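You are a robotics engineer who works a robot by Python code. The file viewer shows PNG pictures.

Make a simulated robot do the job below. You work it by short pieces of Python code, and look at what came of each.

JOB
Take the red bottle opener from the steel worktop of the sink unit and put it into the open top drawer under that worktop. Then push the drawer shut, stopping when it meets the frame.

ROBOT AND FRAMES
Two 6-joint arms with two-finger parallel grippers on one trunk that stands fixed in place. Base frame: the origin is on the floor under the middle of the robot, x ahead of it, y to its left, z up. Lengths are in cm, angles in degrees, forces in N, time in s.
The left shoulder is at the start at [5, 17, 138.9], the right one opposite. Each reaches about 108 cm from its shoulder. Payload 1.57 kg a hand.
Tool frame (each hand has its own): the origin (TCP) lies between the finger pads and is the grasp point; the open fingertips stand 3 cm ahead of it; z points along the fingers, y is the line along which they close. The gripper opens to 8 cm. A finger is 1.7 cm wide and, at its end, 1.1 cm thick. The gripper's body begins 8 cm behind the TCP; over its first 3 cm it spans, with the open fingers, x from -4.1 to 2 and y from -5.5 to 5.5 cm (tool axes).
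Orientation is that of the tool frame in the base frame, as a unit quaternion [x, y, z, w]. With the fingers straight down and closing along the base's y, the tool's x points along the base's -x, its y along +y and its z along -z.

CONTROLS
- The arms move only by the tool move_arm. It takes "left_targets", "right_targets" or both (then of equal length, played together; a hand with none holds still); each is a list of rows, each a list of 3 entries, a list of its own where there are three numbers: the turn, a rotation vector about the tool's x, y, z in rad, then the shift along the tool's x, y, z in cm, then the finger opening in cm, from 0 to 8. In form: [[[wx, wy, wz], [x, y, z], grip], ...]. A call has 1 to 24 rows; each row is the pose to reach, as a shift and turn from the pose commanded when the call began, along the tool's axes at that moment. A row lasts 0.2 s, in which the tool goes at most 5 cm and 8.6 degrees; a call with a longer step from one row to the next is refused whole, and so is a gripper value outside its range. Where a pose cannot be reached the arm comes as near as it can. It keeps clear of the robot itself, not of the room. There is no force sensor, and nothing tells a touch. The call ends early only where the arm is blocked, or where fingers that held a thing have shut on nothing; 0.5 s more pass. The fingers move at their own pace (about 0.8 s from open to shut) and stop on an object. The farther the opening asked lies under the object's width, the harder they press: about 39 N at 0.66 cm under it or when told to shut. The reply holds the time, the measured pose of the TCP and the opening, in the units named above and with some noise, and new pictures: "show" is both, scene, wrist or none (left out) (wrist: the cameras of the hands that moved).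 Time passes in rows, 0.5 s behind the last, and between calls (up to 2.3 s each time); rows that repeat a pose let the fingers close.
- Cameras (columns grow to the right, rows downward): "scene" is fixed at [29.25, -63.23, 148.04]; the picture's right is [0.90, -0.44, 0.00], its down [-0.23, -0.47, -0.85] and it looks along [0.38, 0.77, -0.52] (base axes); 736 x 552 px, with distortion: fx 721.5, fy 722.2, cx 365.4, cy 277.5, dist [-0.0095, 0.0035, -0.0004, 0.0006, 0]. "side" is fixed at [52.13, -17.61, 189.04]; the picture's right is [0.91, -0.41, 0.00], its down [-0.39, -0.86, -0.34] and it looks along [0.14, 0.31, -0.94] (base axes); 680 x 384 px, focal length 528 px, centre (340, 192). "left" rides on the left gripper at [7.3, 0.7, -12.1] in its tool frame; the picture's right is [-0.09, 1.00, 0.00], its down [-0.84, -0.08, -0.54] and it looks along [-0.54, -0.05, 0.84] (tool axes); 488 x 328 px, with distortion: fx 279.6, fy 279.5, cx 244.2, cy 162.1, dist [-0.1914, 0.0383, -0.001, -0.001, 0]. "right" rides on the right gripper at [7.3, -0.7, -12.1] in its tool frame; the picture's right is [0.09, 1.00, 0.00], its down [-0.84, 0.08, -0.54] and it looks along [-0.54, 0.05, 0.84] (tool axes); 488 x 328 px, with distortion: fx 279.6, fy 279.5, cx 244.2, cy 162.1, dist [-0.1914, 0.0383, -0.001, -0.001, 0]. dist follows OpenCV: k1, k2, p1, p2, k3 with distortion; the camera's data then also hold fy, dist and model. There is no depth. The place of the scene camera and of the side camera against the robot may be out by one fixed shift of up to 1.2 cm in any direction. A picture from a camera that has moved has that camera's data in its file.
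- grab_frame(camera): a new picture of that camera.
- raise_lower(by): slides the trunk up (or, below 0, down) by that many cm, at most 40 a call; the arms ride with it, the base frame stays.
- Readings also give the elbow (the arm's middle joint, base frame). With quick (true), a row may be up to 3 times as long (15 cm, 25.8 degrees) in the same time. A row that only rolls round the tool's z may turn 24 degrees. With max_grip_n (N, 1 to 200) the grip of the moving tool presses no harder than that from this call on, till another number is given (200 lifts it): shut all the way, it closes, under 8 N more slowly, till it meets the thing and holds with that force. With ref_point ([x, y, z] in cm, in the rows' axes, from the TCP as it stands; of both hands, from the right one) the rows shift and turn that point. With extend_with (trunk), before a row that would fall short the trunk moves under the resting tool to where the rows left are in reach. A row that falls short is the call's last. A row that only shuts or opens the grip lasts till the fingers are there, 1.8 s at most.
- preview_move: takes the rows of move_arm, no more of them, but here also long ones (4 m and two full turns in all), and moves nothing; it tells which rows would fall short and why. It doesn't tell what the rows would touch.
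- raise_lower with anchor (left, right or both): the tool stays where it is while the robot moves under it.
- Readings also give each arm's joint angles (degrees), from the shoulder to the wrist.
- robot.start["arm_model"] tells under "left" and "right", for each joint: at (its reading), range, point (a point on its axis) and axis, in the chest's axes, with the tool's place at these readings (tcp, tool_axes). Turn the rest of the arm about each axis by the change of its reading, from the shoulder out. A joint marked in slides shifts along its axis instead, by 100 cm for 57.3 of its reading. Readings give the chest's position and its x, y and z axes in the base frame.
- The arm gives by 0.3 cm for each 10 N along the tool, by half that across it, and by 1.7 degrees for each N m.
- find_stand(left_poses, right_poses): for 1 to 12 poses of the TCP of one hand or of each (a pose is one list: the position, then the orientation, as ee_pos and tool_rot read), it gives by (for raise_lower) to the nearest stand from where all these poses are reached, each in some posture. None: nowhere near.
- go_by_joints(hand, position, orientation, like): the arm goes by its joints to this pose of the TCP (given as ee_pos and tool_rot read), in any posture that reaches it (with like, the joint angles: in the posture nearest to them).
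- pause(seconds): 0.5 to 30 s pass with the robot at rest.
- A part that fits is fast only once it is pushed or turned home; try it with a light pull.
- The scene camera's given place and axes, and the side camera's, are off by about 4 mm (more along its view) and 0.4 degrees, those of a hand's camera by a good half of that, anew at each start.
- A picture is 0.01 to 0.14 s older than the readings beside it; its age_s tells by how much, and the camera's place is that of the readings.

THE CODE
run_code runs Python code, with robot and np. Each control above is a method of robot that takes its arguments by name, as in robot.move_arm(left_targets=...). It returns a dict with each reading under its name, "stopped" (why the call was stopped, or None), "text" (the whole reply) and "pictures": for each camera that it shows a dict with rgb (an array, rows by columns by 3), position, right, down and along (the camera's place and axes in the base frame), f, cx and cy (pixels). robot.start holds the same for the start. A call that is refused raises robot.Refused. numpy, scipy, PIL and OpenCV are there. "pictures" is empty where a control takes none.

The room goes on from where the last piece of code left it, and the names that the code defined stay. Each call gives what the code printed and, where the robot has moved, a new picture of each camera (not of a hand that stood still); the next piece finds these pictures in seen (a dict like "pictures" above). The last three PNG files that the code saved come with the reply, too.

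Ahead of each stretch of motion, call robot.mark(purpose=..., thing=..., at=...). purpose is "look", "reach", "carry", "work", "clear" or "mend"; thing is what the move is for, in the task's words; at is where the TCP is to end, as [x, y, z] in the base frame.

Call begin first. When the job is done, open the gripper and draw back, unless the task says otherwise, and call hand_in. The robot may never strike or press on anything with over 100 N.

Request:
begin()

```text
The code runs in /workdir/runs/start0.
time: 0.0
left_ee_pos: [79.34, 16.97, 116.77]
left_tool_rot: [0.0, 1.0, 0.0, -0.001]
left_gripper_width: 8.02
left_joint angles: [0.0, 0.0, 8.9, 10.7, 0.0, -90.0, 0.0]
left_elbow: [69.19, 16.78, 139.06]
right_ee_pos: [76.71, -15.43, 116.65]
right_tool_rot: [-0.001, 1.0, 0.0, -0.001]
right_gripper_width: 8.0
right_joint angles: [-1.3, 0.0, 8.0, 10.0, 0.0, -90.0, 1.2]
right_elbow: [66.64, -15.55, 138.96]
trunk travel left (down, up): [-89.4, 7.6]
chest position: [0.17, 0.07, 138.8]
chest axes: [[1.0, 0.0, -0.0017], [0.0, 1.0, 0.0], [0.0017, 0.0, 1.0]]
at 0 s; pictures: scene, right, left, side
```

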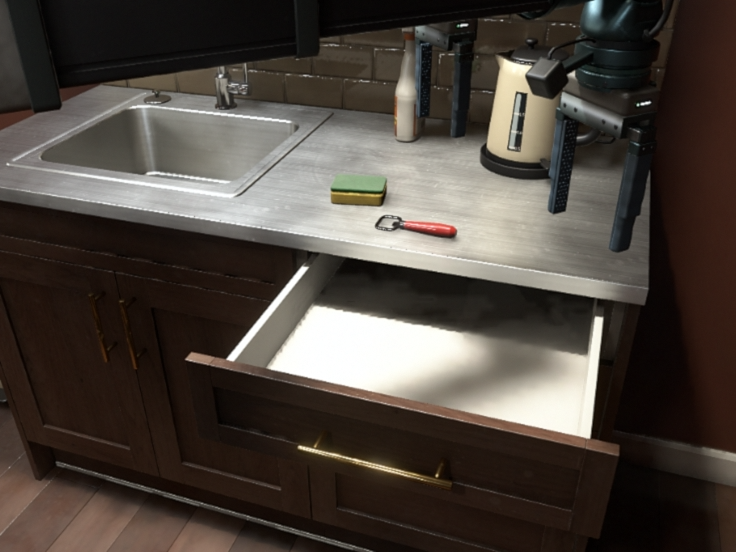

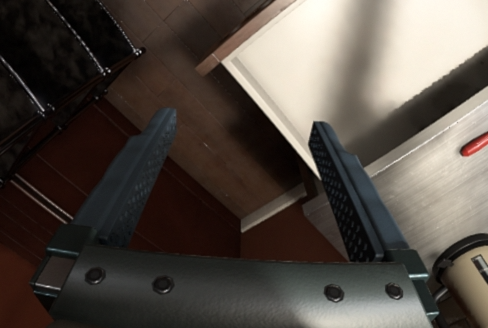

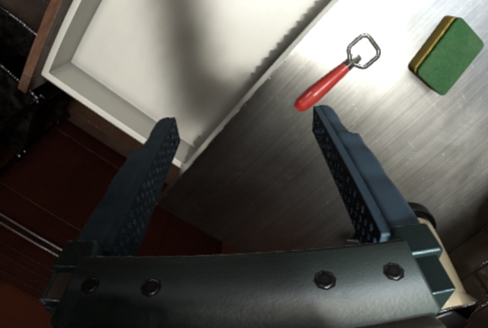

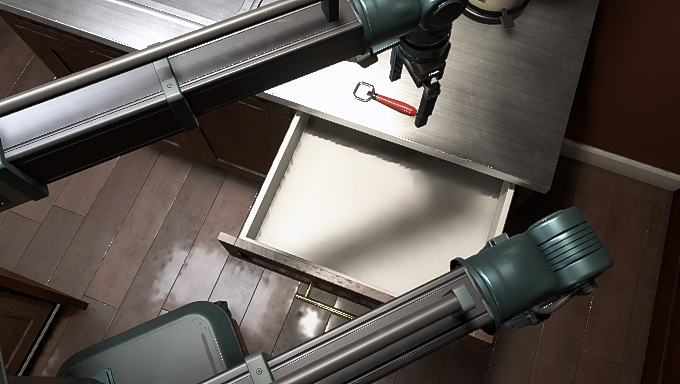

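```python
import pprint
s=robot.start
print(s.keys())
for k,v in s.items():
    if k not in('pictures','text'): print(k); pprint.pprint(v)
for k,p in s['pictures'].items():
    print(k,{a:b for a,b in p.items() if a!='rgb'})
from PIL import Image
for k in ['scene','side','left']:
    im=Image.fromarray(s['pictures'][k]['rgb']); im.resize((im.width*2,im.height*2),Image.LANCZOS).save(f'{k}0.png')
```

```text
dict_keys(['stopped', 'text', 'time', 'left_ee_pos', 'left_tool_rot', 'left_gripper_width', 'left_joint angles', 'left_elbow', 'right_ee_pos', 'right_tool_rot', 'right_gripper_width', 'right_joint angles', 'right_elbow', 'trunk travel left (down, up)', 'chest position', 'chest axes', 'pictures', 'arm_model'])
stopped
None
time
0.0
left_ee_pos
[79.34, 16.97, 116.77]
left_tool_rot
[0.0, 1.0, 0.0, -0.001]
left_gripper_width
8.02
left_joint angles
[0.0, 0.0, 8.9, 10.7, 0.0, -90.0, 0.0]
left_elbow
[69.19, 16.78, 139.06]
right_ee_pos
[76.71, -15.43, 116.65]
right_tool_rot
[-0.001, 1.0, 0.0, -0.001]
right_gripper_width
8.0
right_joint angles
[-1.3, 0.0, 8.0, 10.0, 0.0, -90.0, 1.2]
right_elbow
[66.64, -15.55, 138.96]
trunk travel left (down, up)
[-89.4, 7.6]
chest position
[0.17, 0.07, 138.8]
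chest axes
[[1.0, 0.0, -0.0017], [0.0, 1.0, 0.0], [0.0017, 0.0, 1.0]]
arm_model
{'left': {'at': [0.0, 0.0, 8.9, 10.67, 0.0, -89.96, 0.0],
          'axis': [[-0.0017, 0.0, 1.0],
                   [0.0, 0.0, 0.0],
                   [1.0, 0.0, 0.0017],
                   [1.0, 0.0, 0.0017],
                   [-1.0, 0.0, -0.0017],
                   [0.0, -1.0, -0.0001],
                   [-0.0025, -0.0001, 1.0]],
          'point': [[4.78, 17.0, -10.92],
                    [4.76, 17.0, 0.08],
                    [48.29, 17.0, 0.16],
                    [68.91, 17.0, 0.19],
                    [68.91, 17.0, 0.19],
                    [78.91, 17.0, 0.21],
                    [78.93, 17.0, -6.29]],
          'range': [[-107.0, 107.0],
                    [0.0, 0.0],
                    [0.0, 14.0],
                    [0.0, 14.0],
                    [-164.0, 164.0],
                    [-115.0, 115.0],
                    [-172.0, 172.0]],
          'slides': [False, False, True, True, False, False, False],
          'tcp': [78.97, 17.0, -21.79],
          'tool_axes': [[-1.0, 0.0001, -0.0025],
                        [0.0, 1.0, 0.0001],
                        [0.0025, 0.0001, -1.0]]},
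 'right': {'at': [-1.25, 0.01, 8.0, 10.05, -0.01, -89.96, 1.25],
           'axis': [[0.0017, 0.0, -1.0],
                    [0.0, 0.0, 0.0],
                    [0.9998, 0.0218, 0.0017],
                    [0.9998, 0.0218, 0.0017],
                    [0.9998, 0.0218, 0.0017],
                    [0.0218, -0.9998, 0.0001],
                    [0.0024, -0.0001, -1.0]],
           'point': [[4.78, -17.0, -10.92],
                     [4.76, -17.0, 0.08],
                     [46.71, -16.09, 0.15],
                     [66.24, -15.66, 0.19],
                     [66.24, -15.66, 0.19],
                     [76.24, -15.44, 0.2],
                     [76.25, -15.44, -6.3]],
           'range': [[-107.0, 107.0],
                     [0.0, 0.0],
                     [0.0, 14.0],
                     [0.0, 14.0],
                     [-164.0, 164.0],
                     [-115.0, 115.0],
                     [-172.0, 172.0]],
           'slides': [False, False, True, True, False, False, False],
           'tcp': [76.29, -15.44, -21.8],
           'tool_axes': [[-1.0, 0.0, -0.0024],
                         [0.0, 1.0, -0.0001],
                         [0.0024, -0.0001, -1.0]]}}
scene {'position': array([ 29.25, -63.23, 148.04]), 'right': array([ 0.8976, -0.4409,  0.    ]), 'down': array([-0.2296, -0.4674, -0.8537]), 'along': array([ 0.3764,  0.7663, -0.5207]), 'f': 721.5, 'cx': 365.4, 'cy': 277.5, 'fy': 722.2, 'dist': array([-0.0095,  0.0035, -0.0004,  0.0006,  0.    ]), 'model': 'radial', 'age_s': 0.044}
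right {'position': array([ 69.49, -16.15, 128.79]), 'right': array([-9.090e-02,  9.958e-01, -5.000e-04]), 'down': array([0.8374, 0.0767, 0.5412]), 'along': array([ 0.539 ,  0.0487, -0.8408]), 'f': 279.6, 'cx': 244.2, 'cy': 162.1, 'fy': 279.5, 'dist': array([-0.1914,  0.0383, -0.001 , -0.001 ,  0.    ]), 'model': 'radial', 'age_s': 0.02}
left {'position': array([ 72.19,  17.74, 128.94]), 'right': array([ 9.320e-02,  9.956e-01, -8.000e-04]), 'down': array([ 0.8372, -0.0779,  0.5414]), 'along': array([ 0.539 , -0.0511, -0.8407]), 'f': 279.6, 'cx': 244.2, 'cy': 162.1, 'fy': 279.5, 'dist': array([-0.1914,  0.0383, -0.001 , -0.001 ,  0.    ]), 'model': 'radial', 'age_s': 0.043}
side {'position': array([ 52.13, -17.61, 189.04]), 'right': array([ 0.9123, -0.4095,  0.    ]), 'down': array([-0.385 , -0.8579, -0.3402]), 'along': array([ 0.1393,  0.3103, -0.9404]), 'f': 527.5, 'cx': 340.0, 'cy': 192.0, 'age_s': 0.029}
at 0 s; pictures: scene0.png, side0.png, left0.png
```

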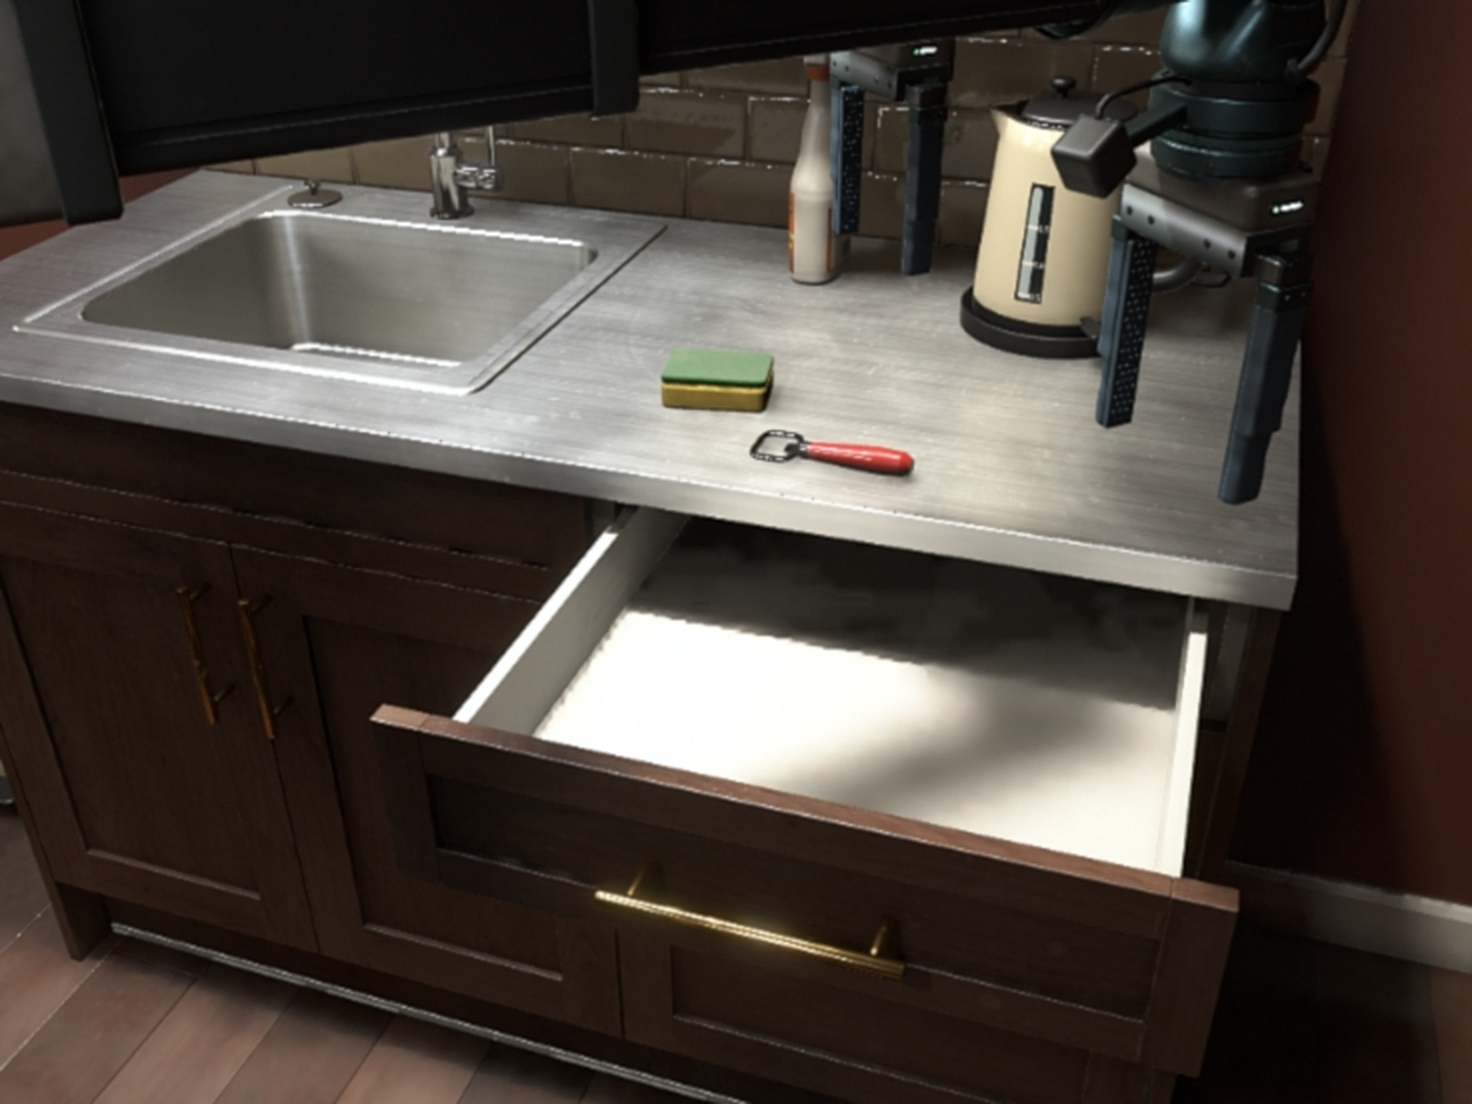

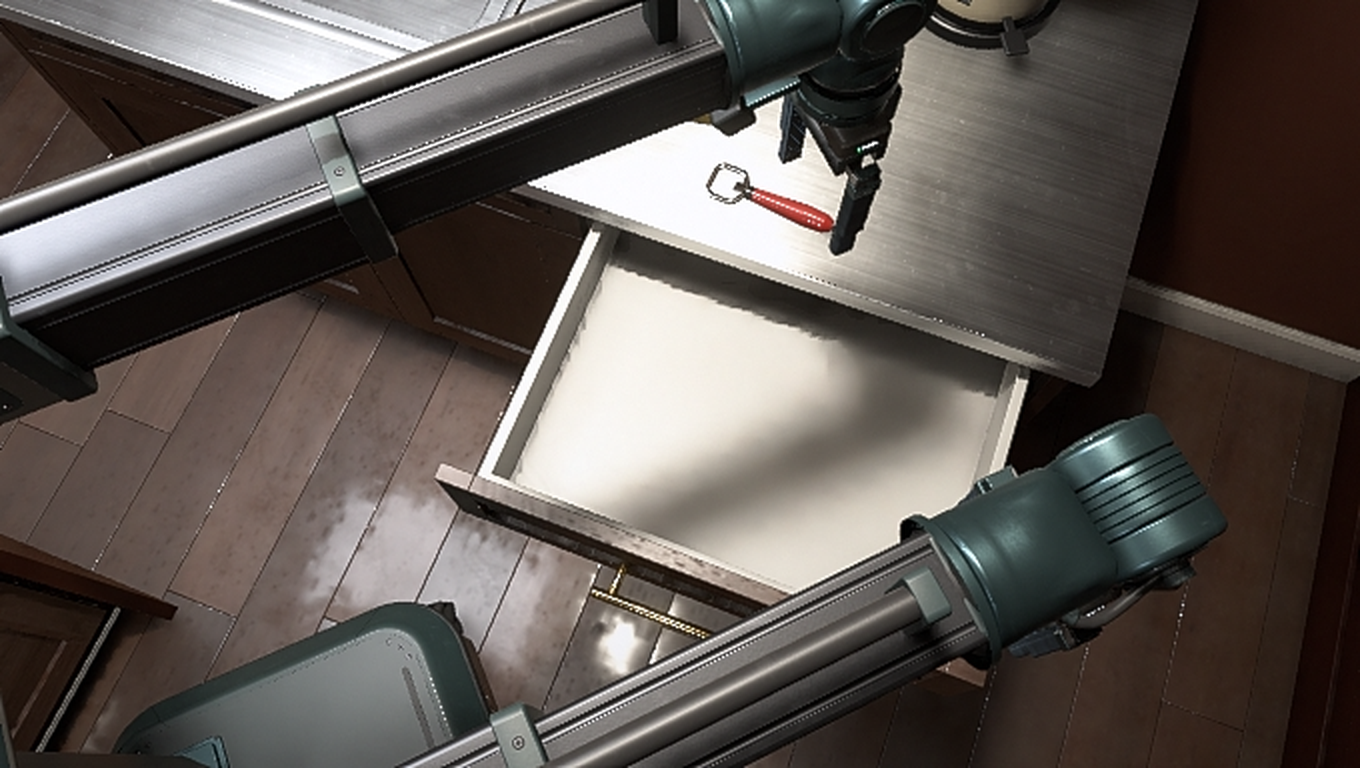

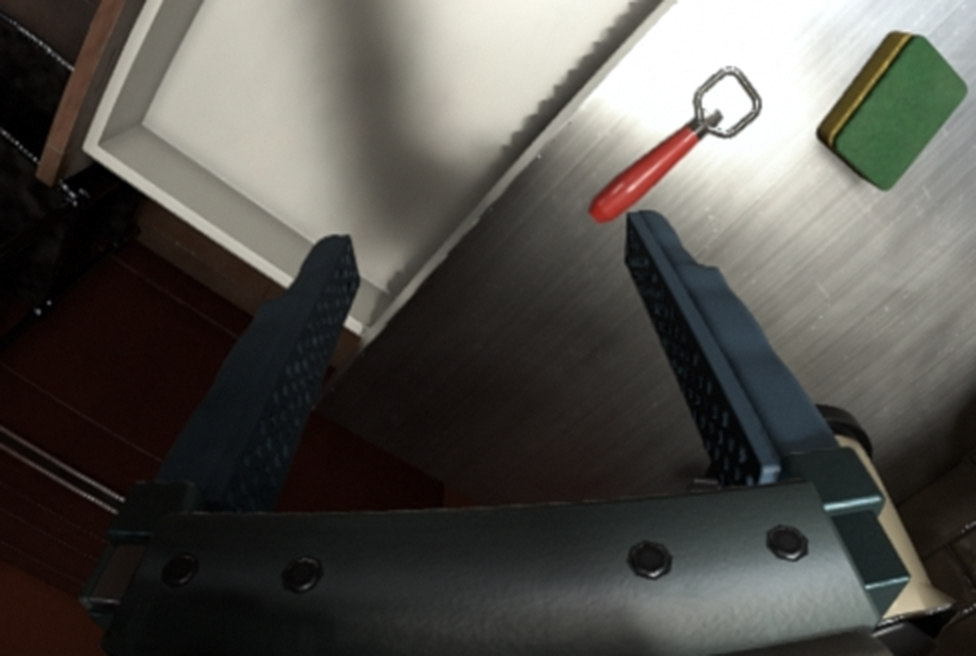

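```python
import cv2
from scipy.spatial.transform import Rotation as R
P0=s['pictures']
def K(p): return np.array([[p['f'],0,p['cx']],[0,p.get('fy',p['f']),p['cy']],[0,0,1.]])
def ray(p,uv):
    d=p.get('dist',np.zeros(5))
    xy=cv2.undistortPointsIter(np.array([[uv]],float),K(p),np.array(d,float),None,None,(3,100,1e-9))[0,0]
    v=xy[0]*p['right']+xy[1]*p['down']+p['along']
    return np.array(p['position'],float),v/np.linalg.norm(v)
def proj(p,X):
    X=np.atleast_2d(np.array(X,float))-p['position']
    c=np.stack([X@p['right'],X@p['down'],X@p['along']],1)
    return cv2.projectPoints(c,np.zeros(3),np.zeros(3),K(p),np.array(p.get('dist',np.zeros(5)),float))[0][:,0]
def tri(*obs):
    A=np.zeros((3,3));b=np.zeros(3);rs=[ray(p,uv) for p,uv in obs]
    for o,d in rs:
        M=np.eye(3)-np.outer(d,d);A+=M;b+=M@o
    X=np.linalg.solve(A,b)
    return X.round(2),[round(float(np.linalg.norm(np.cross(X-o,d))),2) for o,d in rs]
def onz(p,uv,z):
    o,d=ray(p,uv);return (o+d*(z-o[2])/d[2]).round(2)
from PIL import ImageDraw
def crop(p,box,sc,name,pts=(),gamma=1,step=10):
    a=p['rgb']
    if gamma!=1: a=(255*(a/255.)**gamma).astype(np.uint8)
    im=Image.fromarray(a).crop(box); im=im.resize((im.width*sc,im.height*sc),Image.BICUBIC)
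    d=ImageDraw.Draw(im)
    for x in range((box[0]//step+1)*step,box[2],step):
        X=(x-box[0]+.5)*sc; d.line([(X,0),(X,8)],fill=(0,255,255)); d.text((X+2,8),str(x),fill=(0,255,255))
    for y in range((box[1]//step+1)*step,box[3],step):
        Y=(y-box[1]+.5)*sc; d.line([(0,Y),(8,Y)],fill=(0,255,255)); d.text((10,Y-5),str(y),fill=(0,255,255))
    for u,v in pts:
        X=(u-box[0]+.5)*sc;Y=(v-box[1]+.5)*sc
        d.ellipse([X-3,Y-3,X+3,Y+3],outline=(0,255,0))
    im.save(name)
sc,sd,lf,rt=P0['scene'],P0['side'],P0['left'],P0['right']
h=lambda x,y:(x/2-.5,y/2-.5)
print('handle end',tri((sc,h(912,463)),(sd,h(834,224)),(lf,h(593,215))))
print('handle neck',tri((sc,h(808,450)),(sd,h(750,193)),(lf,h(694,132))))
print('ring',tri((sc,h(777,446)),(sd,h(727,183)),(lf,h(728,101))))
print('top corner',tri((sc,h(1297,577)),(sd,h(1101,375))))
print('front L top outer',tri((sc,h(371,719)),(sd,h(436,477))))
print('front L top inner',tri((sc,h(384,705)),(sd,h(442,464))))
print('front R top outer',tri((sc,h(1238,910)),(lf,h(37,176))))
print('front R top inner',tri((sc,h(1239,890)),(lf,h(52,186))))
print('handle L',tri((sc,h(597,895)),(sd,h(593,592))))
crop(sc,(360,195,480,255),10,'a.png')
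crop(sd,(340,70,440,130),10,'b.png')
crop(rt,(160,0,488,240),4,'c.png',step=20)
```

```text
handle end (array([87.36, 23.25, 93.7 ]), [0.52, 0.21, 0.69])
handle neck (array([81.71, 30.2 , 93.1 ]), [0.44, 0.28, 0.18])
ring (array([79.95, 32.41, 92.89]), [0.45, 0.15, 0.35])
top corner (array([104.69,  -1.76,  92.27]), [0.34, 0.34])
front L top outer (array([41.27, 16.67, 88.26]), [0.18, 0.18])
front L top inner (array([42.35, 17.58, 88.46]), [0.25, 0.25])
front R top outer (array([ 80.52, -22.39,  88.01]), [0.78, 0.78])
front R top inner (array([ 81.66, -21.22,  88.01]), [0.79, 0.79])
handle L (array([51.01,  1.08, 81.66]), [0.21, 0.21])
at 0 s; pictures: a.png, b.png, c.png
```

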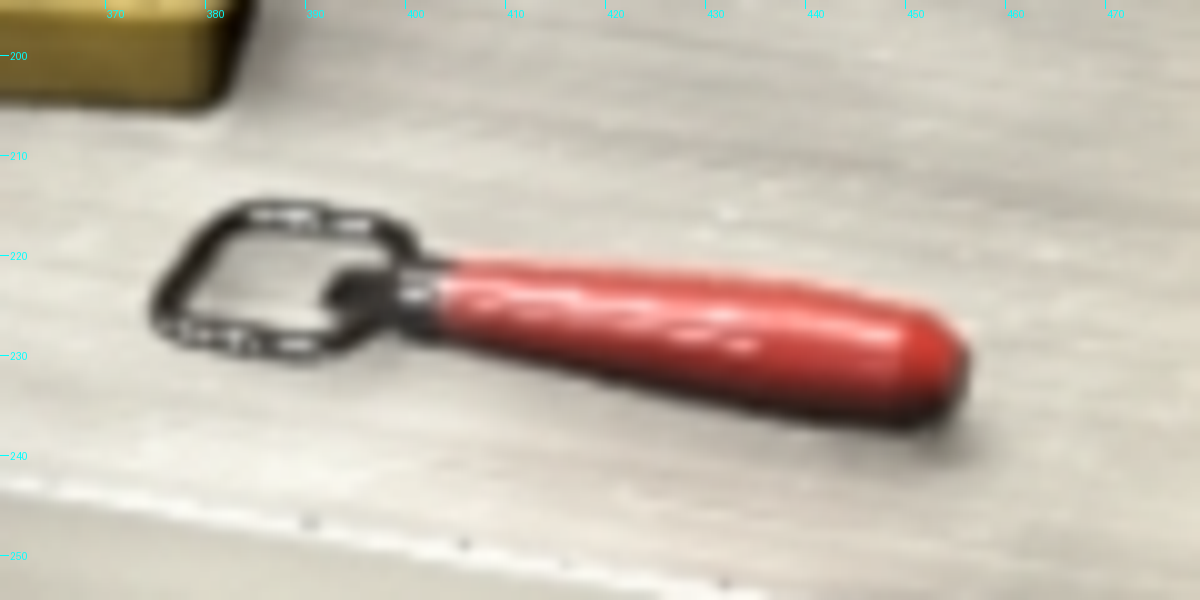

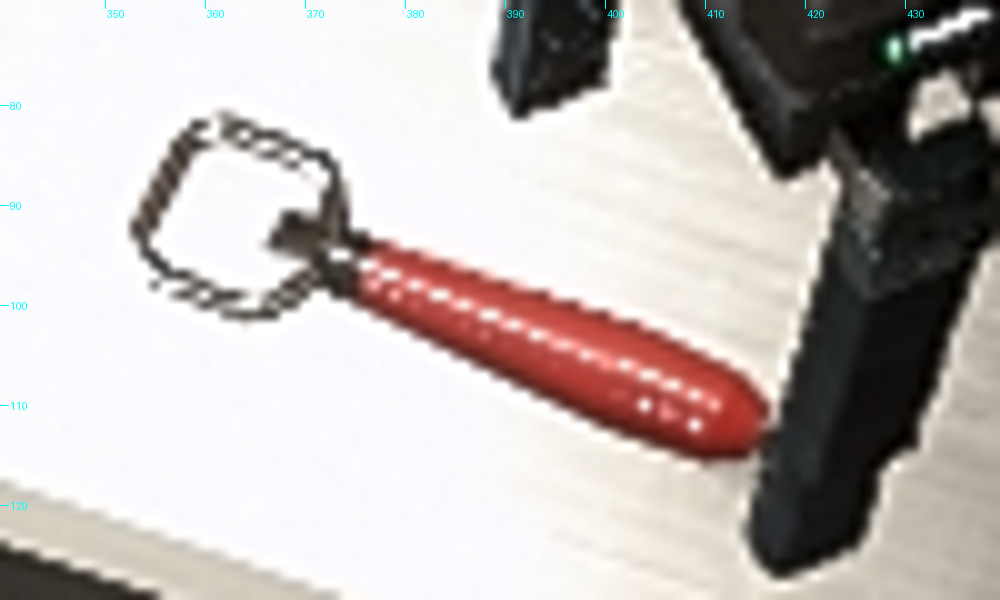

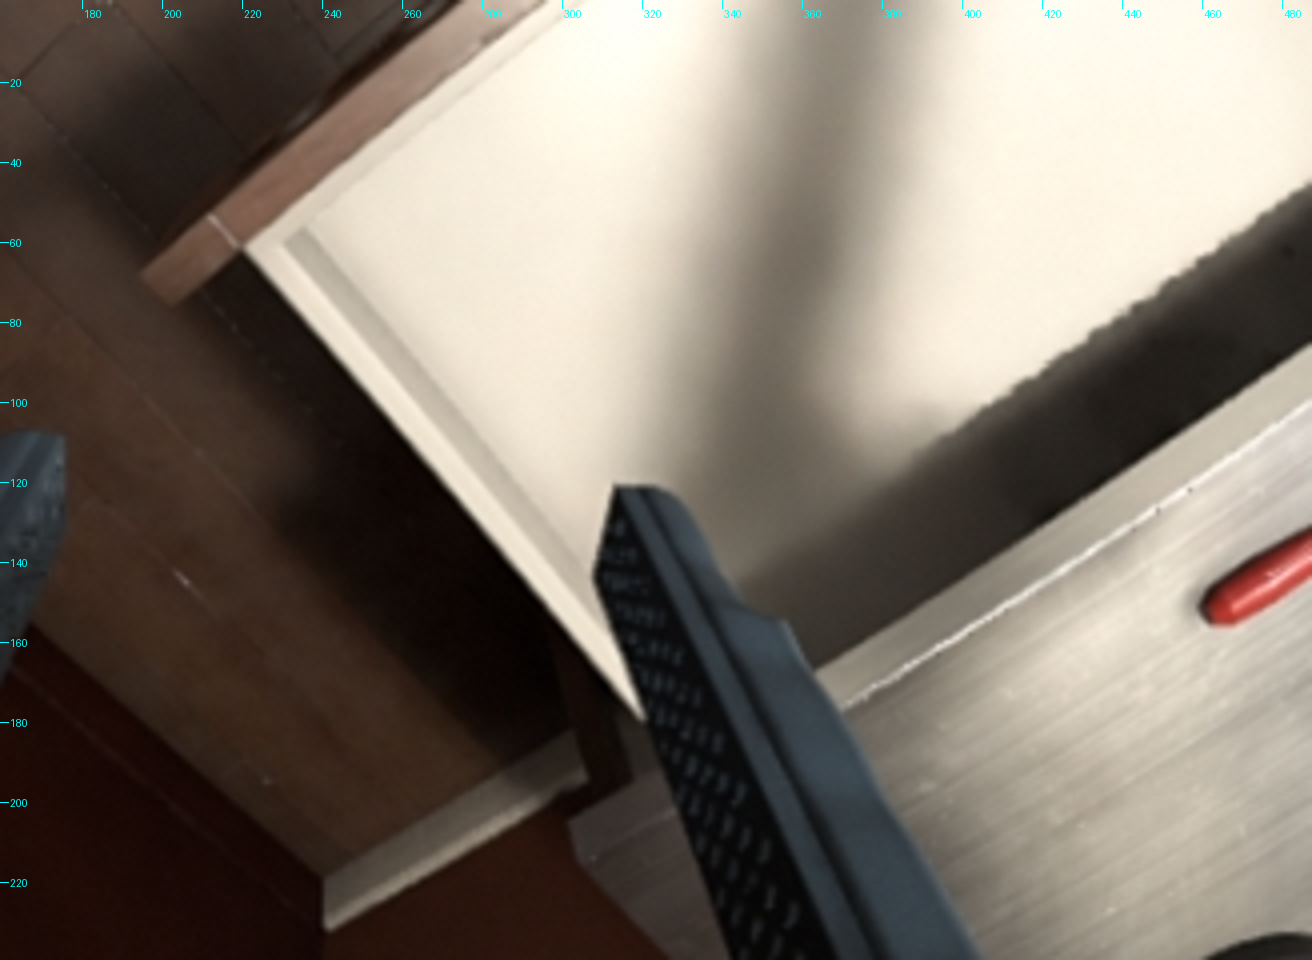

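```python
print('handle end LR',tri((rt,(460.5,152)),(lf,h(593,215))))
print('front R top outer LR',tri((rt,(194,68)),(lf,h(37,176))))
print('front R top inner LR',tri((rt,(202,76.5)),(lf,h(52,186))))
print('box R corner LR',tri((rt,(220.5,61.5)),(lf,h(84,149))))
print('floor R corner LR',tri((rt,(235,56)),(lf,h(142,123))))
print('top corner LR',tri((rt,(304,215)),(lf,h(325,389))))
crop(lf,(0,0,260,220),5,'a.png',step=20,gamma=.7)
crop(sd,(200,90,560,370),4,'b.png',step=20,gamma=.7)
crop(sc,(170,230,670,552),3,'c.png',step=20,gamma=.55)
```

```text
handle end LR (array([87.52, 23.66, 91.86]), [0.11, 0.11])
front R top outer LR (array([ 80.13, -22.68,  87.11]), [0.14, 0.14])
front R top inner LR (array([ 81.29, -21.44,  87.18]), [0.18, 0.18])
box R corner LR (array([ 79.33, -18.94,  84.39]), [0.29, 0.29])
floor R corner LR (array([ 79.38, -16.8 ,  77.66]), [0.57, 0.57])
top corner LR (array([104.82,  -1.14,  88.98]), [1.07, 1.07])
at 0 s; pictures: a.png, b.png, c.png
```

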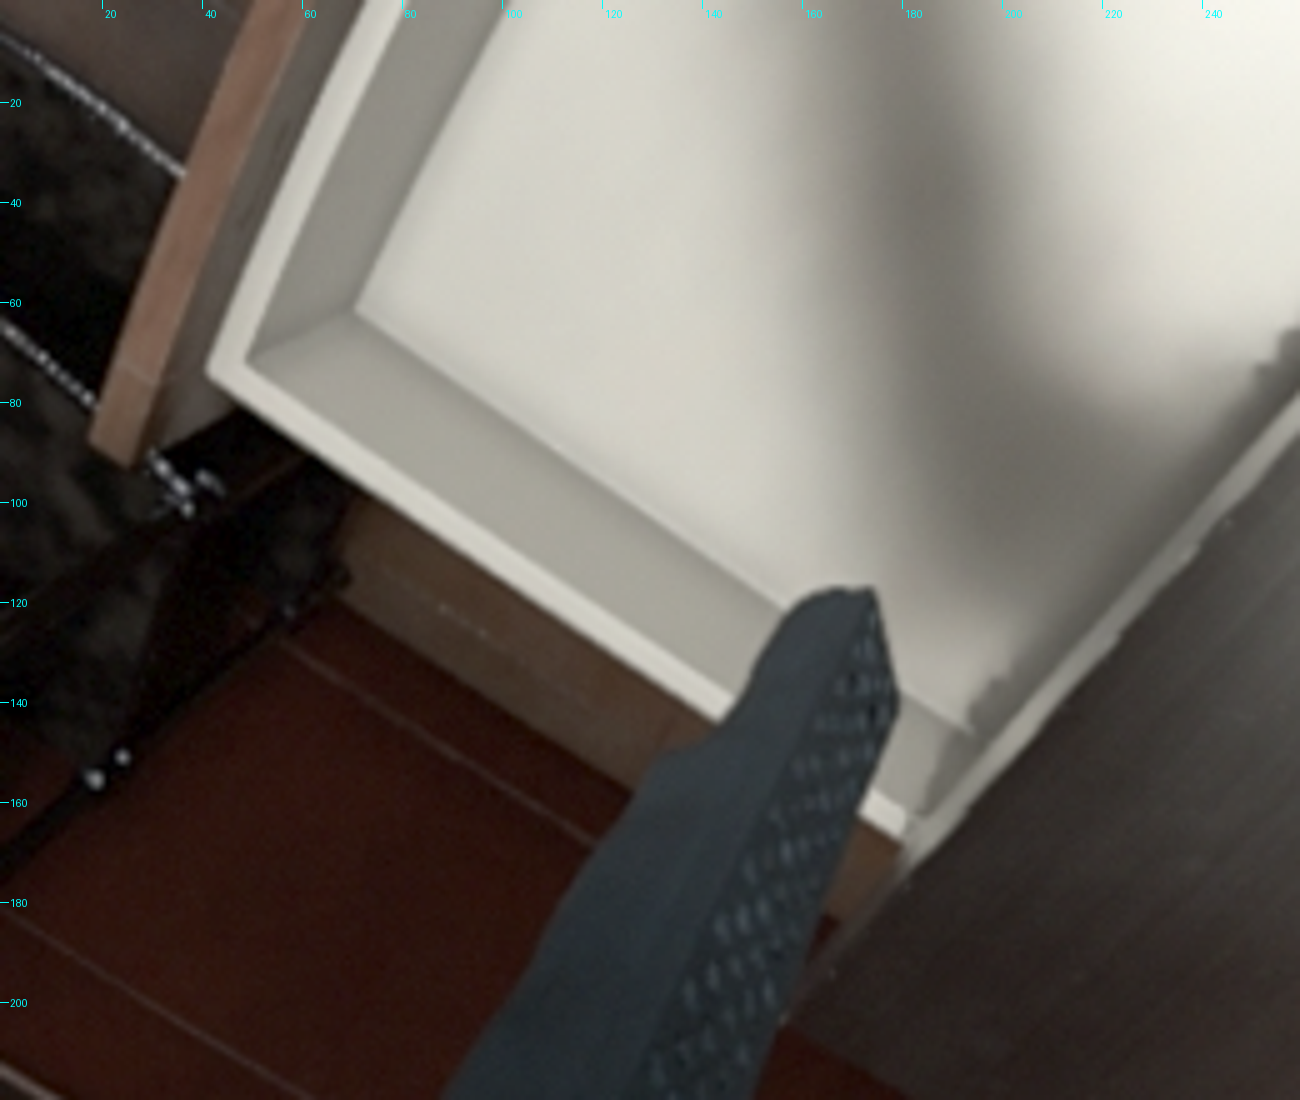

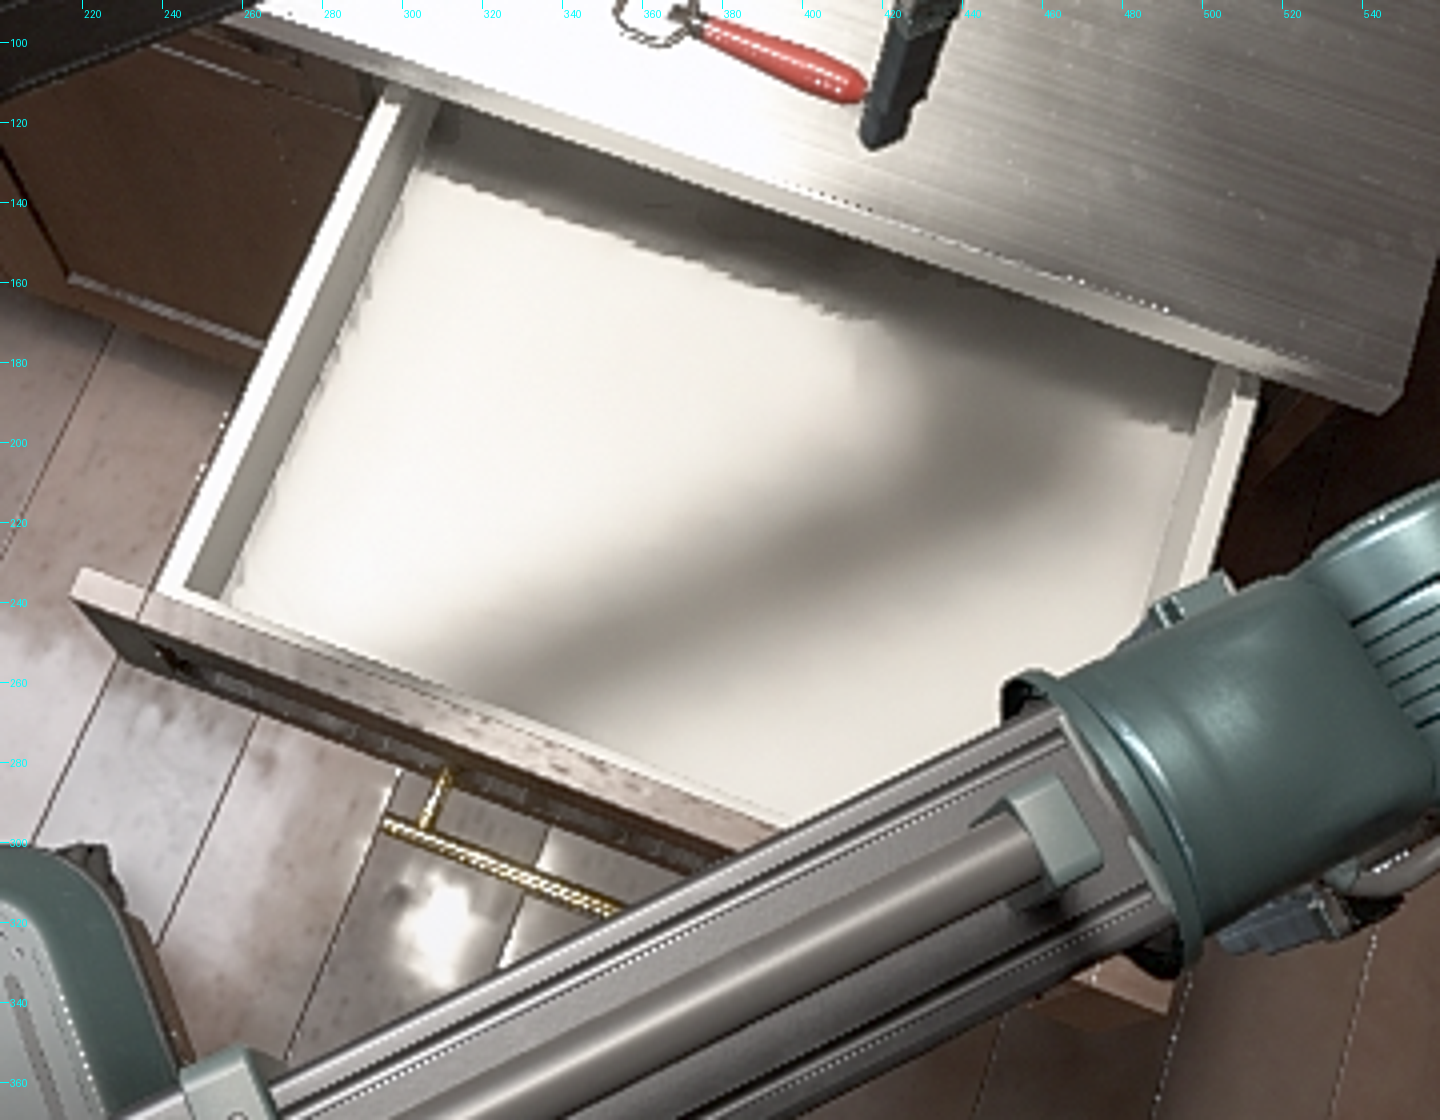

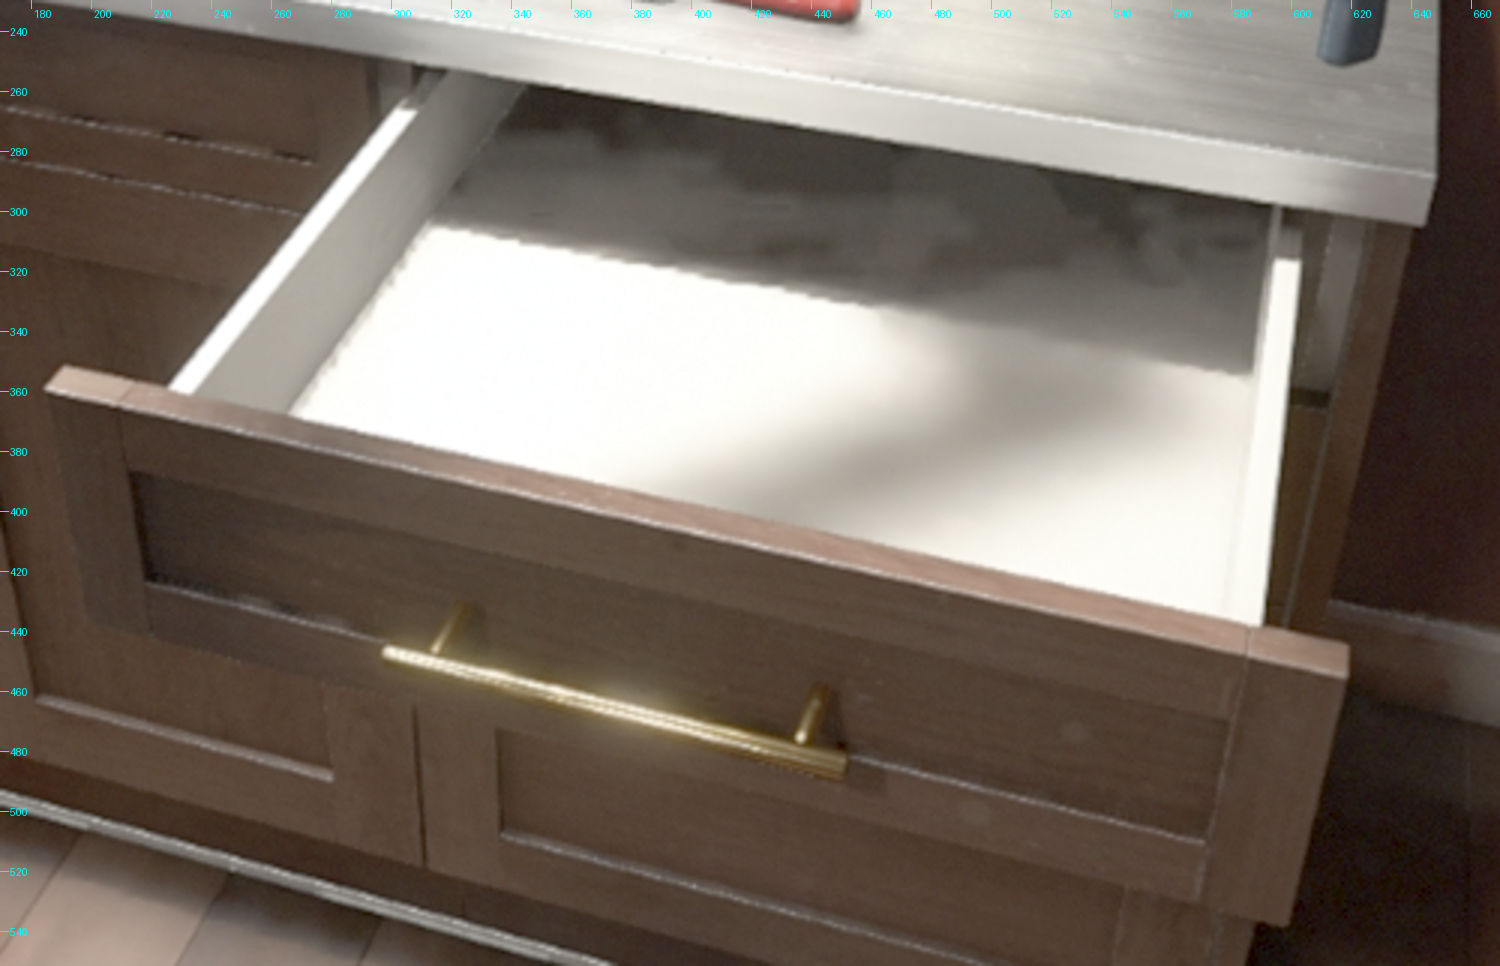

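```python
def tips(r,side):
    p=np.array(r[side+'_ee_pos']);Rm=R.from_quat(r[side+'_tool_rot']).as_matrix();w=r[side+'_gripper_width']/2
    return np.array([p+Rm@np.array([x,sg*(w+t),3]) for sg in(-1,1) for x in(-.85,.85) for t in(0,1.1)])
T=np.vstack([tips(s,'left'),tips(s,'right')])
crop(sc,(400,80,660,270),5,'a.png',proj(sc,T))
crop(sd,(370,50,450,140),10,'b.png',proj(sd,T))
crop(lf,(140,20,400,180),5,'c.png',proj(lf,T[:8]))
r=robot.preview_move(left_targets=[[[0,0,0],[0,0,10],8],[[0,0,0],[0,0,22],8]])
print(r['text'])
r=robot.preview_move(left_targets=[[[0,0,0],[0,0,10],8],[[0,0,0],[0,0,22],8]],right_targets=[[[0,0,0],[0,0,10],8],[[0,0,0],[0,0,22],8]])
print(r['text'])
```

```text
left hand would fall short: row 1, 2 (row 1: the arm can't take that pose from this posture; short by 10.0 cm and 0.0 degrees; no clear posture reaches the last pose from here; with extend_with the robot looks for a place from which the rows are in reach)
left hand would fall short: row 1, 2 (row 1: the arm can't take that pose from this posture; short by 10.0 cm and 0.0 degrees; no clear posture reaches the last pose from here; with extend_with the robot looks for a place from which the rows are in reach)
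right hand would fall short: row 1, 2 (row 1: the arm can't take that pose from this posture; short by 10.0 cm and 0.0 degrees; no clear posture reaches the last pose from here; with extend_with the robot looks for a place from which the rows are in reach)
at 0 s; pictures: scene, side, a.png, b.png, c.png
```

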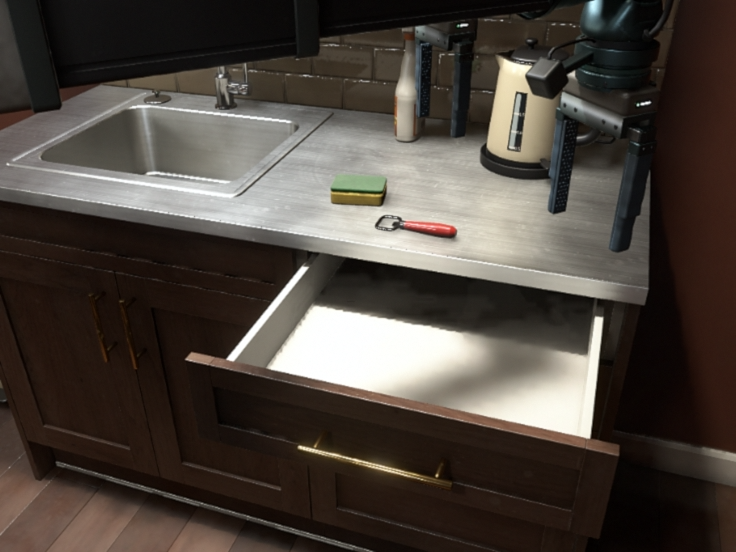

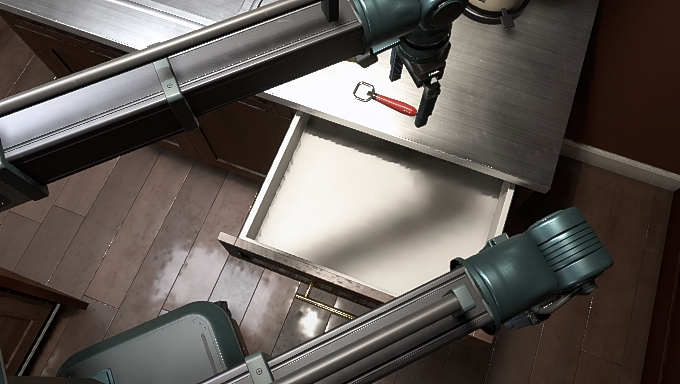

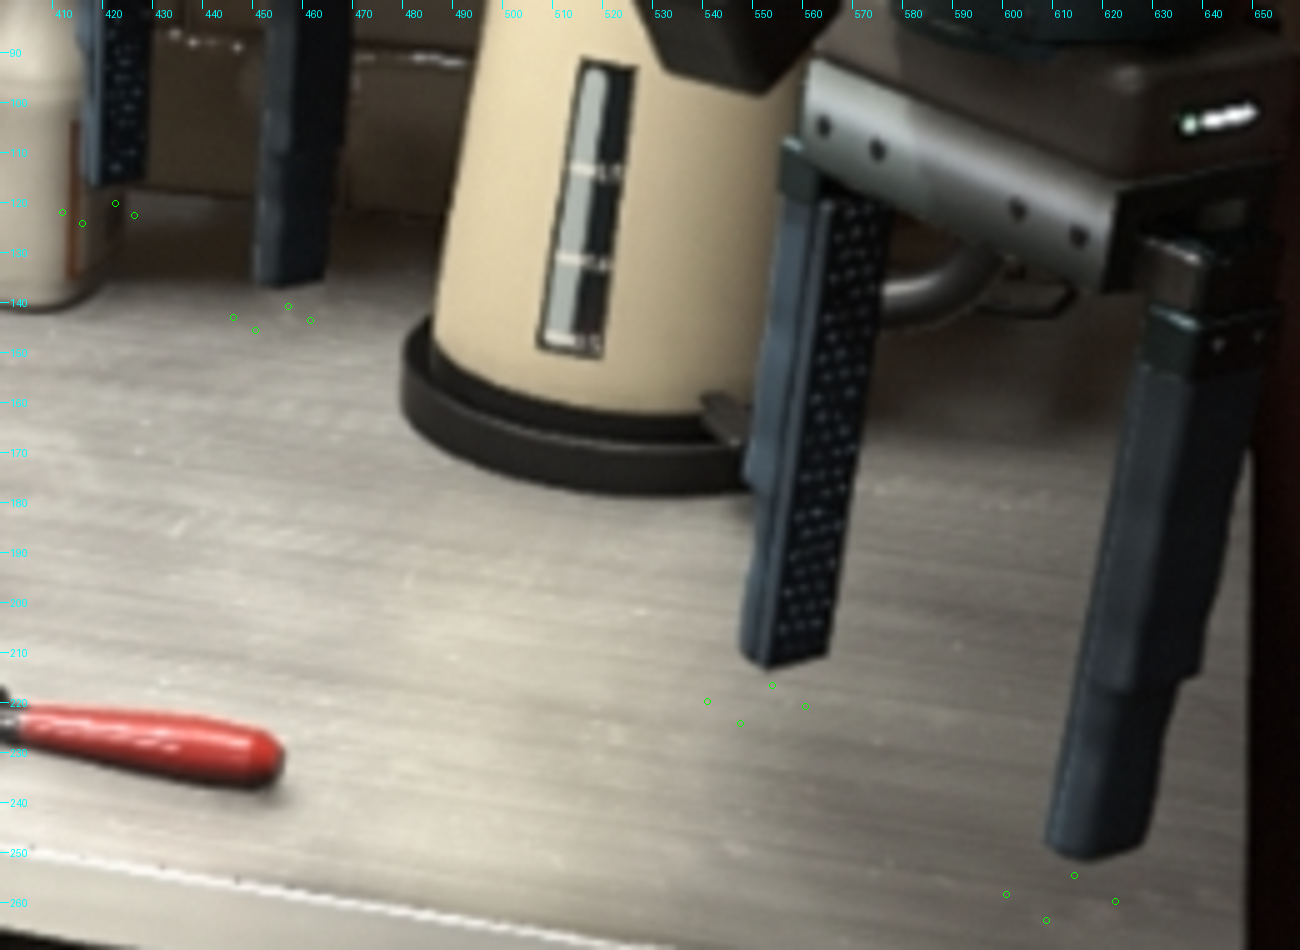

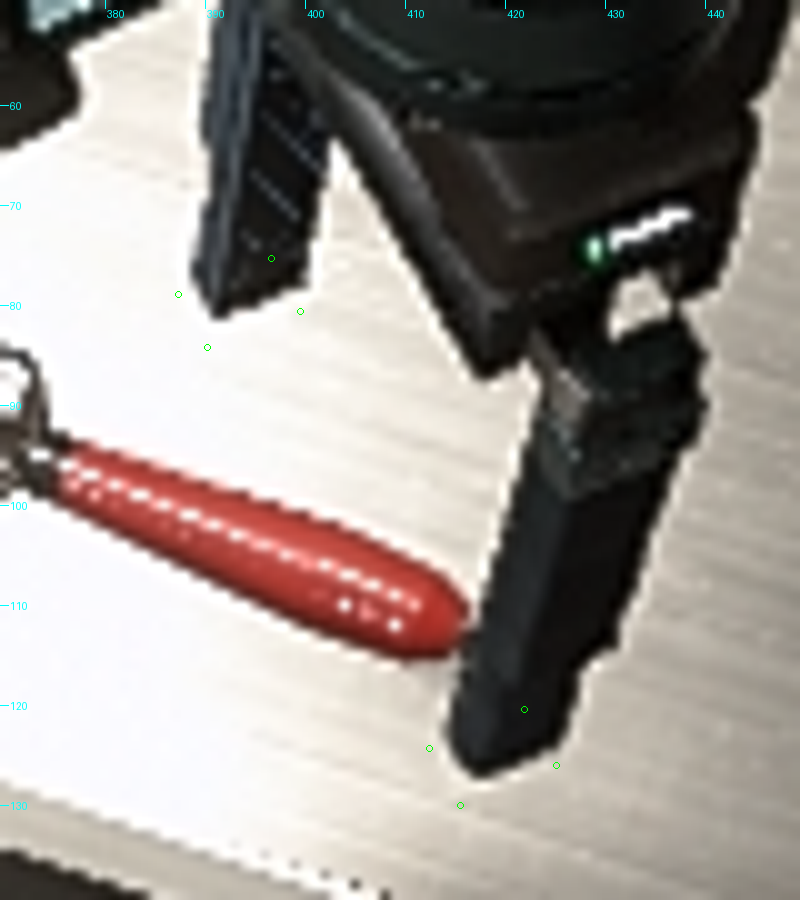

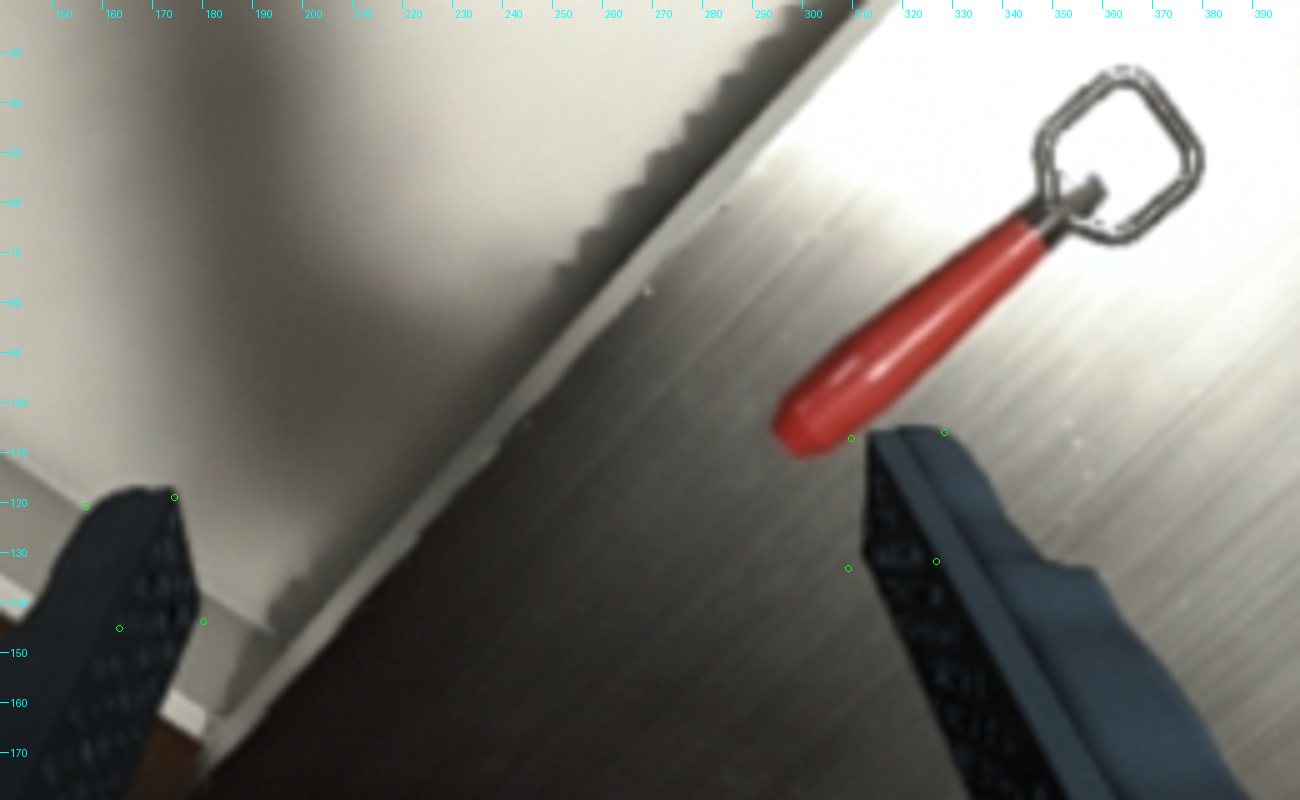

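```python
from scipy.optimize import least_squares
# T order per hand: sg-1:(x-,in),(x-,out),(x+,in),(x+,out); sg+1: same ; tool x+ = base x-
known=[('sc',6,(418.5,116.8)),('sc',4,(428.5,115.5)),('sc',3,(453,137.5)),('sc',1,(464.3,135.7)),
('sc',14,(553,213.3)),('sc',12,(565,210.3)),('sc',11,(616.5,252)),('sc',9,(628.5,248.8)),('sc',10,(608.7,247.5)),
('sd',6,(391,81.3)),('sd',4,(400,78)),('sd',3,(417,127.5)),('sd',1,(425.5,124)),
('lf',2,(174.5,117)),('lf',0,(179.5,141)),('lf',6,(313,105.7)),('lf',4,(312.3,130.5)),
('rt',14,(313,120.7)),('rt',12,(307.7,144)),('rt',10,(175.7,108.5)),('rt',8,(175.8,131))]
free={'neck':dict(sc=(403.5,224.5),sd=(375.5,96.5),lf=(346,65.5)),
'tab':dict(sc=(392,223.5),sd=(366.7,92),lf=(359.7,56)),
'ringfar':dict(sc=(379,220),sd=(355.5,87),lf=(373,41)),
'end':dict(sc=(455.7,231.5),sd=(416.3,112),lf=(296,108),rt=(461,152.7))}
C0=dict(sc=sc,sd=sd,lf=lf,rt=rt)
G0=dict(th=45,nF=41,nFi=42.8,uFL=17.4,uFR=72.7,zF=87.3,nT=72.8,uT=75.2,zT=91.2,zTb=88,uBR=68,uBL=22,zB=84.5,zfl=75,nB=44,nH=37,uHL=35,uHR=55,zH=80.5,zFb=73,nC=75)
# model features: (n,u,z) names, None = free along this axis
feats=[(('nF','uFR','zF'),dict(sc=(618.7,455.3),lf=(17.3,87.7),rt=(194,68))),
(('nFi','uFR','zF'),dict(sc=(619,444.7),lf=(25.7,93),rt=(202,76.5))),
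(('nF','uFL','zF'),dict(sc=(184.5,358.7),sd=(217,238))),
(('nFi','uFL','zF'),dict(sc=(191,351.5),sd=(220.3,231))),
(('nF','uFL','zFb'),dict(sc=(199,436),sd=(229,254.5))),
(('nF','uFR','zFb'),dict(sc=(599,538))),
(('nT','uT','zT'),dict(sc=(648.5,288),sd=(550,186.5),rt=(304,215))),
(('nT','uT','zTb'),dict(sc=(644.5,305),sd=(544.5,192.7),rt=(301.5,204.5))),
(('nB','uBR','zB'),dict(lf=(48.5,71.5),rt=(229.5,60.5))),
(('nB','uBR','zfl'),dict(lf=(70.5,61.5))),
(('nB','uBL','zB'),dict(sd=(245,236))),
((None,'uBR','zfl'),dict(lf=(150,117))),((None,'uBR','zfl'),dict(rt=(235,56))),((None,'uBR','zfl'),dict(rt=(300,131))),
((None,'uBR','zfl'),dict(sd=(489,230))),
((None,'uBL','zfl'),dict(sc=(266,366.5))),((None,'uBL','zfl'),dict(sd=(254.5,239))),
((None,'uBL','zB'),dict(sc=(233,360))),((None,'uBL','zB'),dict(sc=(308,267))),
(('nT',None,'zT'),dict(sc=(360,242.8))),(('nT',None,'zT'),dict(rt=(400,159))),(('nT',None,'zT'),dict(rt=(480,105.5))),
(('nT',None,'zT'),dict(lf=(300,36))),(('nT',None,'zT'),dict(lf=(200,152.5))),
(('nH','uHL','zH'),dict(sc=(297.5,447),sd=(295.5,295))),
(('nH','uHR','zH'),dict(sc=(451,485))),(('nH',None,'zH'),dict(sd=(350,316.3)))]
gk=list(G0)
def camadj(p,d,sh):
    q=dict(p);Rm=R.from_rotvec(np.radians(d[3:])).as_matrix()
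    q['position']=p['position']+d[:3]+sh
    for k in('right','down','along'): q[k]=Rm@p[k]
    return q
def W(G,n,u,z):
    t=np.radians(G['th']);return np.array([n*np.cos(t)+u*np.sin(t),n*np.sin(t)-u*np.cos(t),z])
nfree=sum(None in f[0] for f in feats)
def unpack(x):
    sh=x[:3];C={k:camadj(C0[k],x[3+6*i:9+6*i],sh if i<2 else 0) for i,k in enumerate(C0)}
    G=dict(zip(gk,x[27:27+len(gk)]));o=27+len(gk)
    F={k:x[o+3*i:o+3*i+3] for i,k in enumerate(free)};o+=3*len(free)
    return C,G,F,x[o:]
def res(x):
    C,G,F,L=unpack(x);r=[x[:3]/.7]
    for i in range(4):
        r+= [x[3+6*i:6+6*i]/(.3 if i<2 else .15),x[6+6*i:9+6*i]/(.3 if i<2 else .17)]
    for c,i,uv in known: r.append((proj(C[c],T[i])[0]-uv)/(1 if c in('sc','sd') else 2))
    for k,o in free.items():
        for c,uv in o.items(): r.append((proj(C[c],F[k])[0]-uv)/.8)
    j=0
    for nm,o in feats:
        v=[]
        for a in nm:
            if a is None: v.append(L[j]);j+=1
            else: v.append(G[a])
        for c,uv in o.items(): r.append((proj(C[c],W(G,*v))[0]-uv)/.8)
    r.append([G['nC']-75])
    return np.concatenate(r)
x0=np.concatenate([np.zeros(27),[G0[k] for k in gk],*[tri(*[(C0[c],uv) for c,uv in o.items()])[0] for o in free.values()],np.ones(nfree)*50])
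so=least_squares(res,x0,loss='soft_l1')
C,G,F,L=unpack(so.x)
cov=np.linalg.inv(so.jac.T@so.jac);sg=np.sqrt(np.diag(cov))
print(so.cost,np.abs(so.fun).max());print(so.x[:3].round(2));print(so.x[3:27].reshape(4,6).round(2))
for i,k in enumerate(gk): print(k,round(G[k],2),'+-',round(sg[27+i],2))
for k in F: print(k,F[k].round(2))
```

```text
25.193925236576014 2.746237232945603
[-0.05  0.22 -1.03]
[[ 0.04  0.04 -0.18  0.28  0.42 -0.07]
 [-0.05  0.    0.05 -0.02  0.01 -0.28]
 [ 0.13 -0.07 -0.03 -0.09 -0.15  0.08]
 [ 0.04  0.08 -0.05 -0.05 -0.04  0.02]]
th 44.83 +- 0.16
nF 41.0 +- 0.19
nFi 42.7 +- 0.2
uFL 16.91 +- 0.29
uFR 72.6 +- 0.18
zF 87.48 +- 0.17
nT 72.8 +- 0.23
uT 74.83 +- 0.24
zT 91.12 +- 0.21
zTb 88.13 +- 0.24
uBR 68.36 +- 0.22
uBL 21.14 +- 0.3
zB 84.49 +- 0.3
zfl 76.66 +- 0.34
nB 43.94 +- 0.2
nH 37.0 +- 0.24
uHL 34.7 +- 0.24
uHR 54.69 +- 0.19
zH 80.68 +- 0.26
zFb 73.53 +- 0.27
nC 75.0 +- 1.0
neck [81.91 30.43 91.93]
tab [80.83 32.46 91.44]
ringfar [78.94 34.05 91.85]
end [87.57 23.45 92.41]
at 0 s; pictures: none, as the robot has not moved
```

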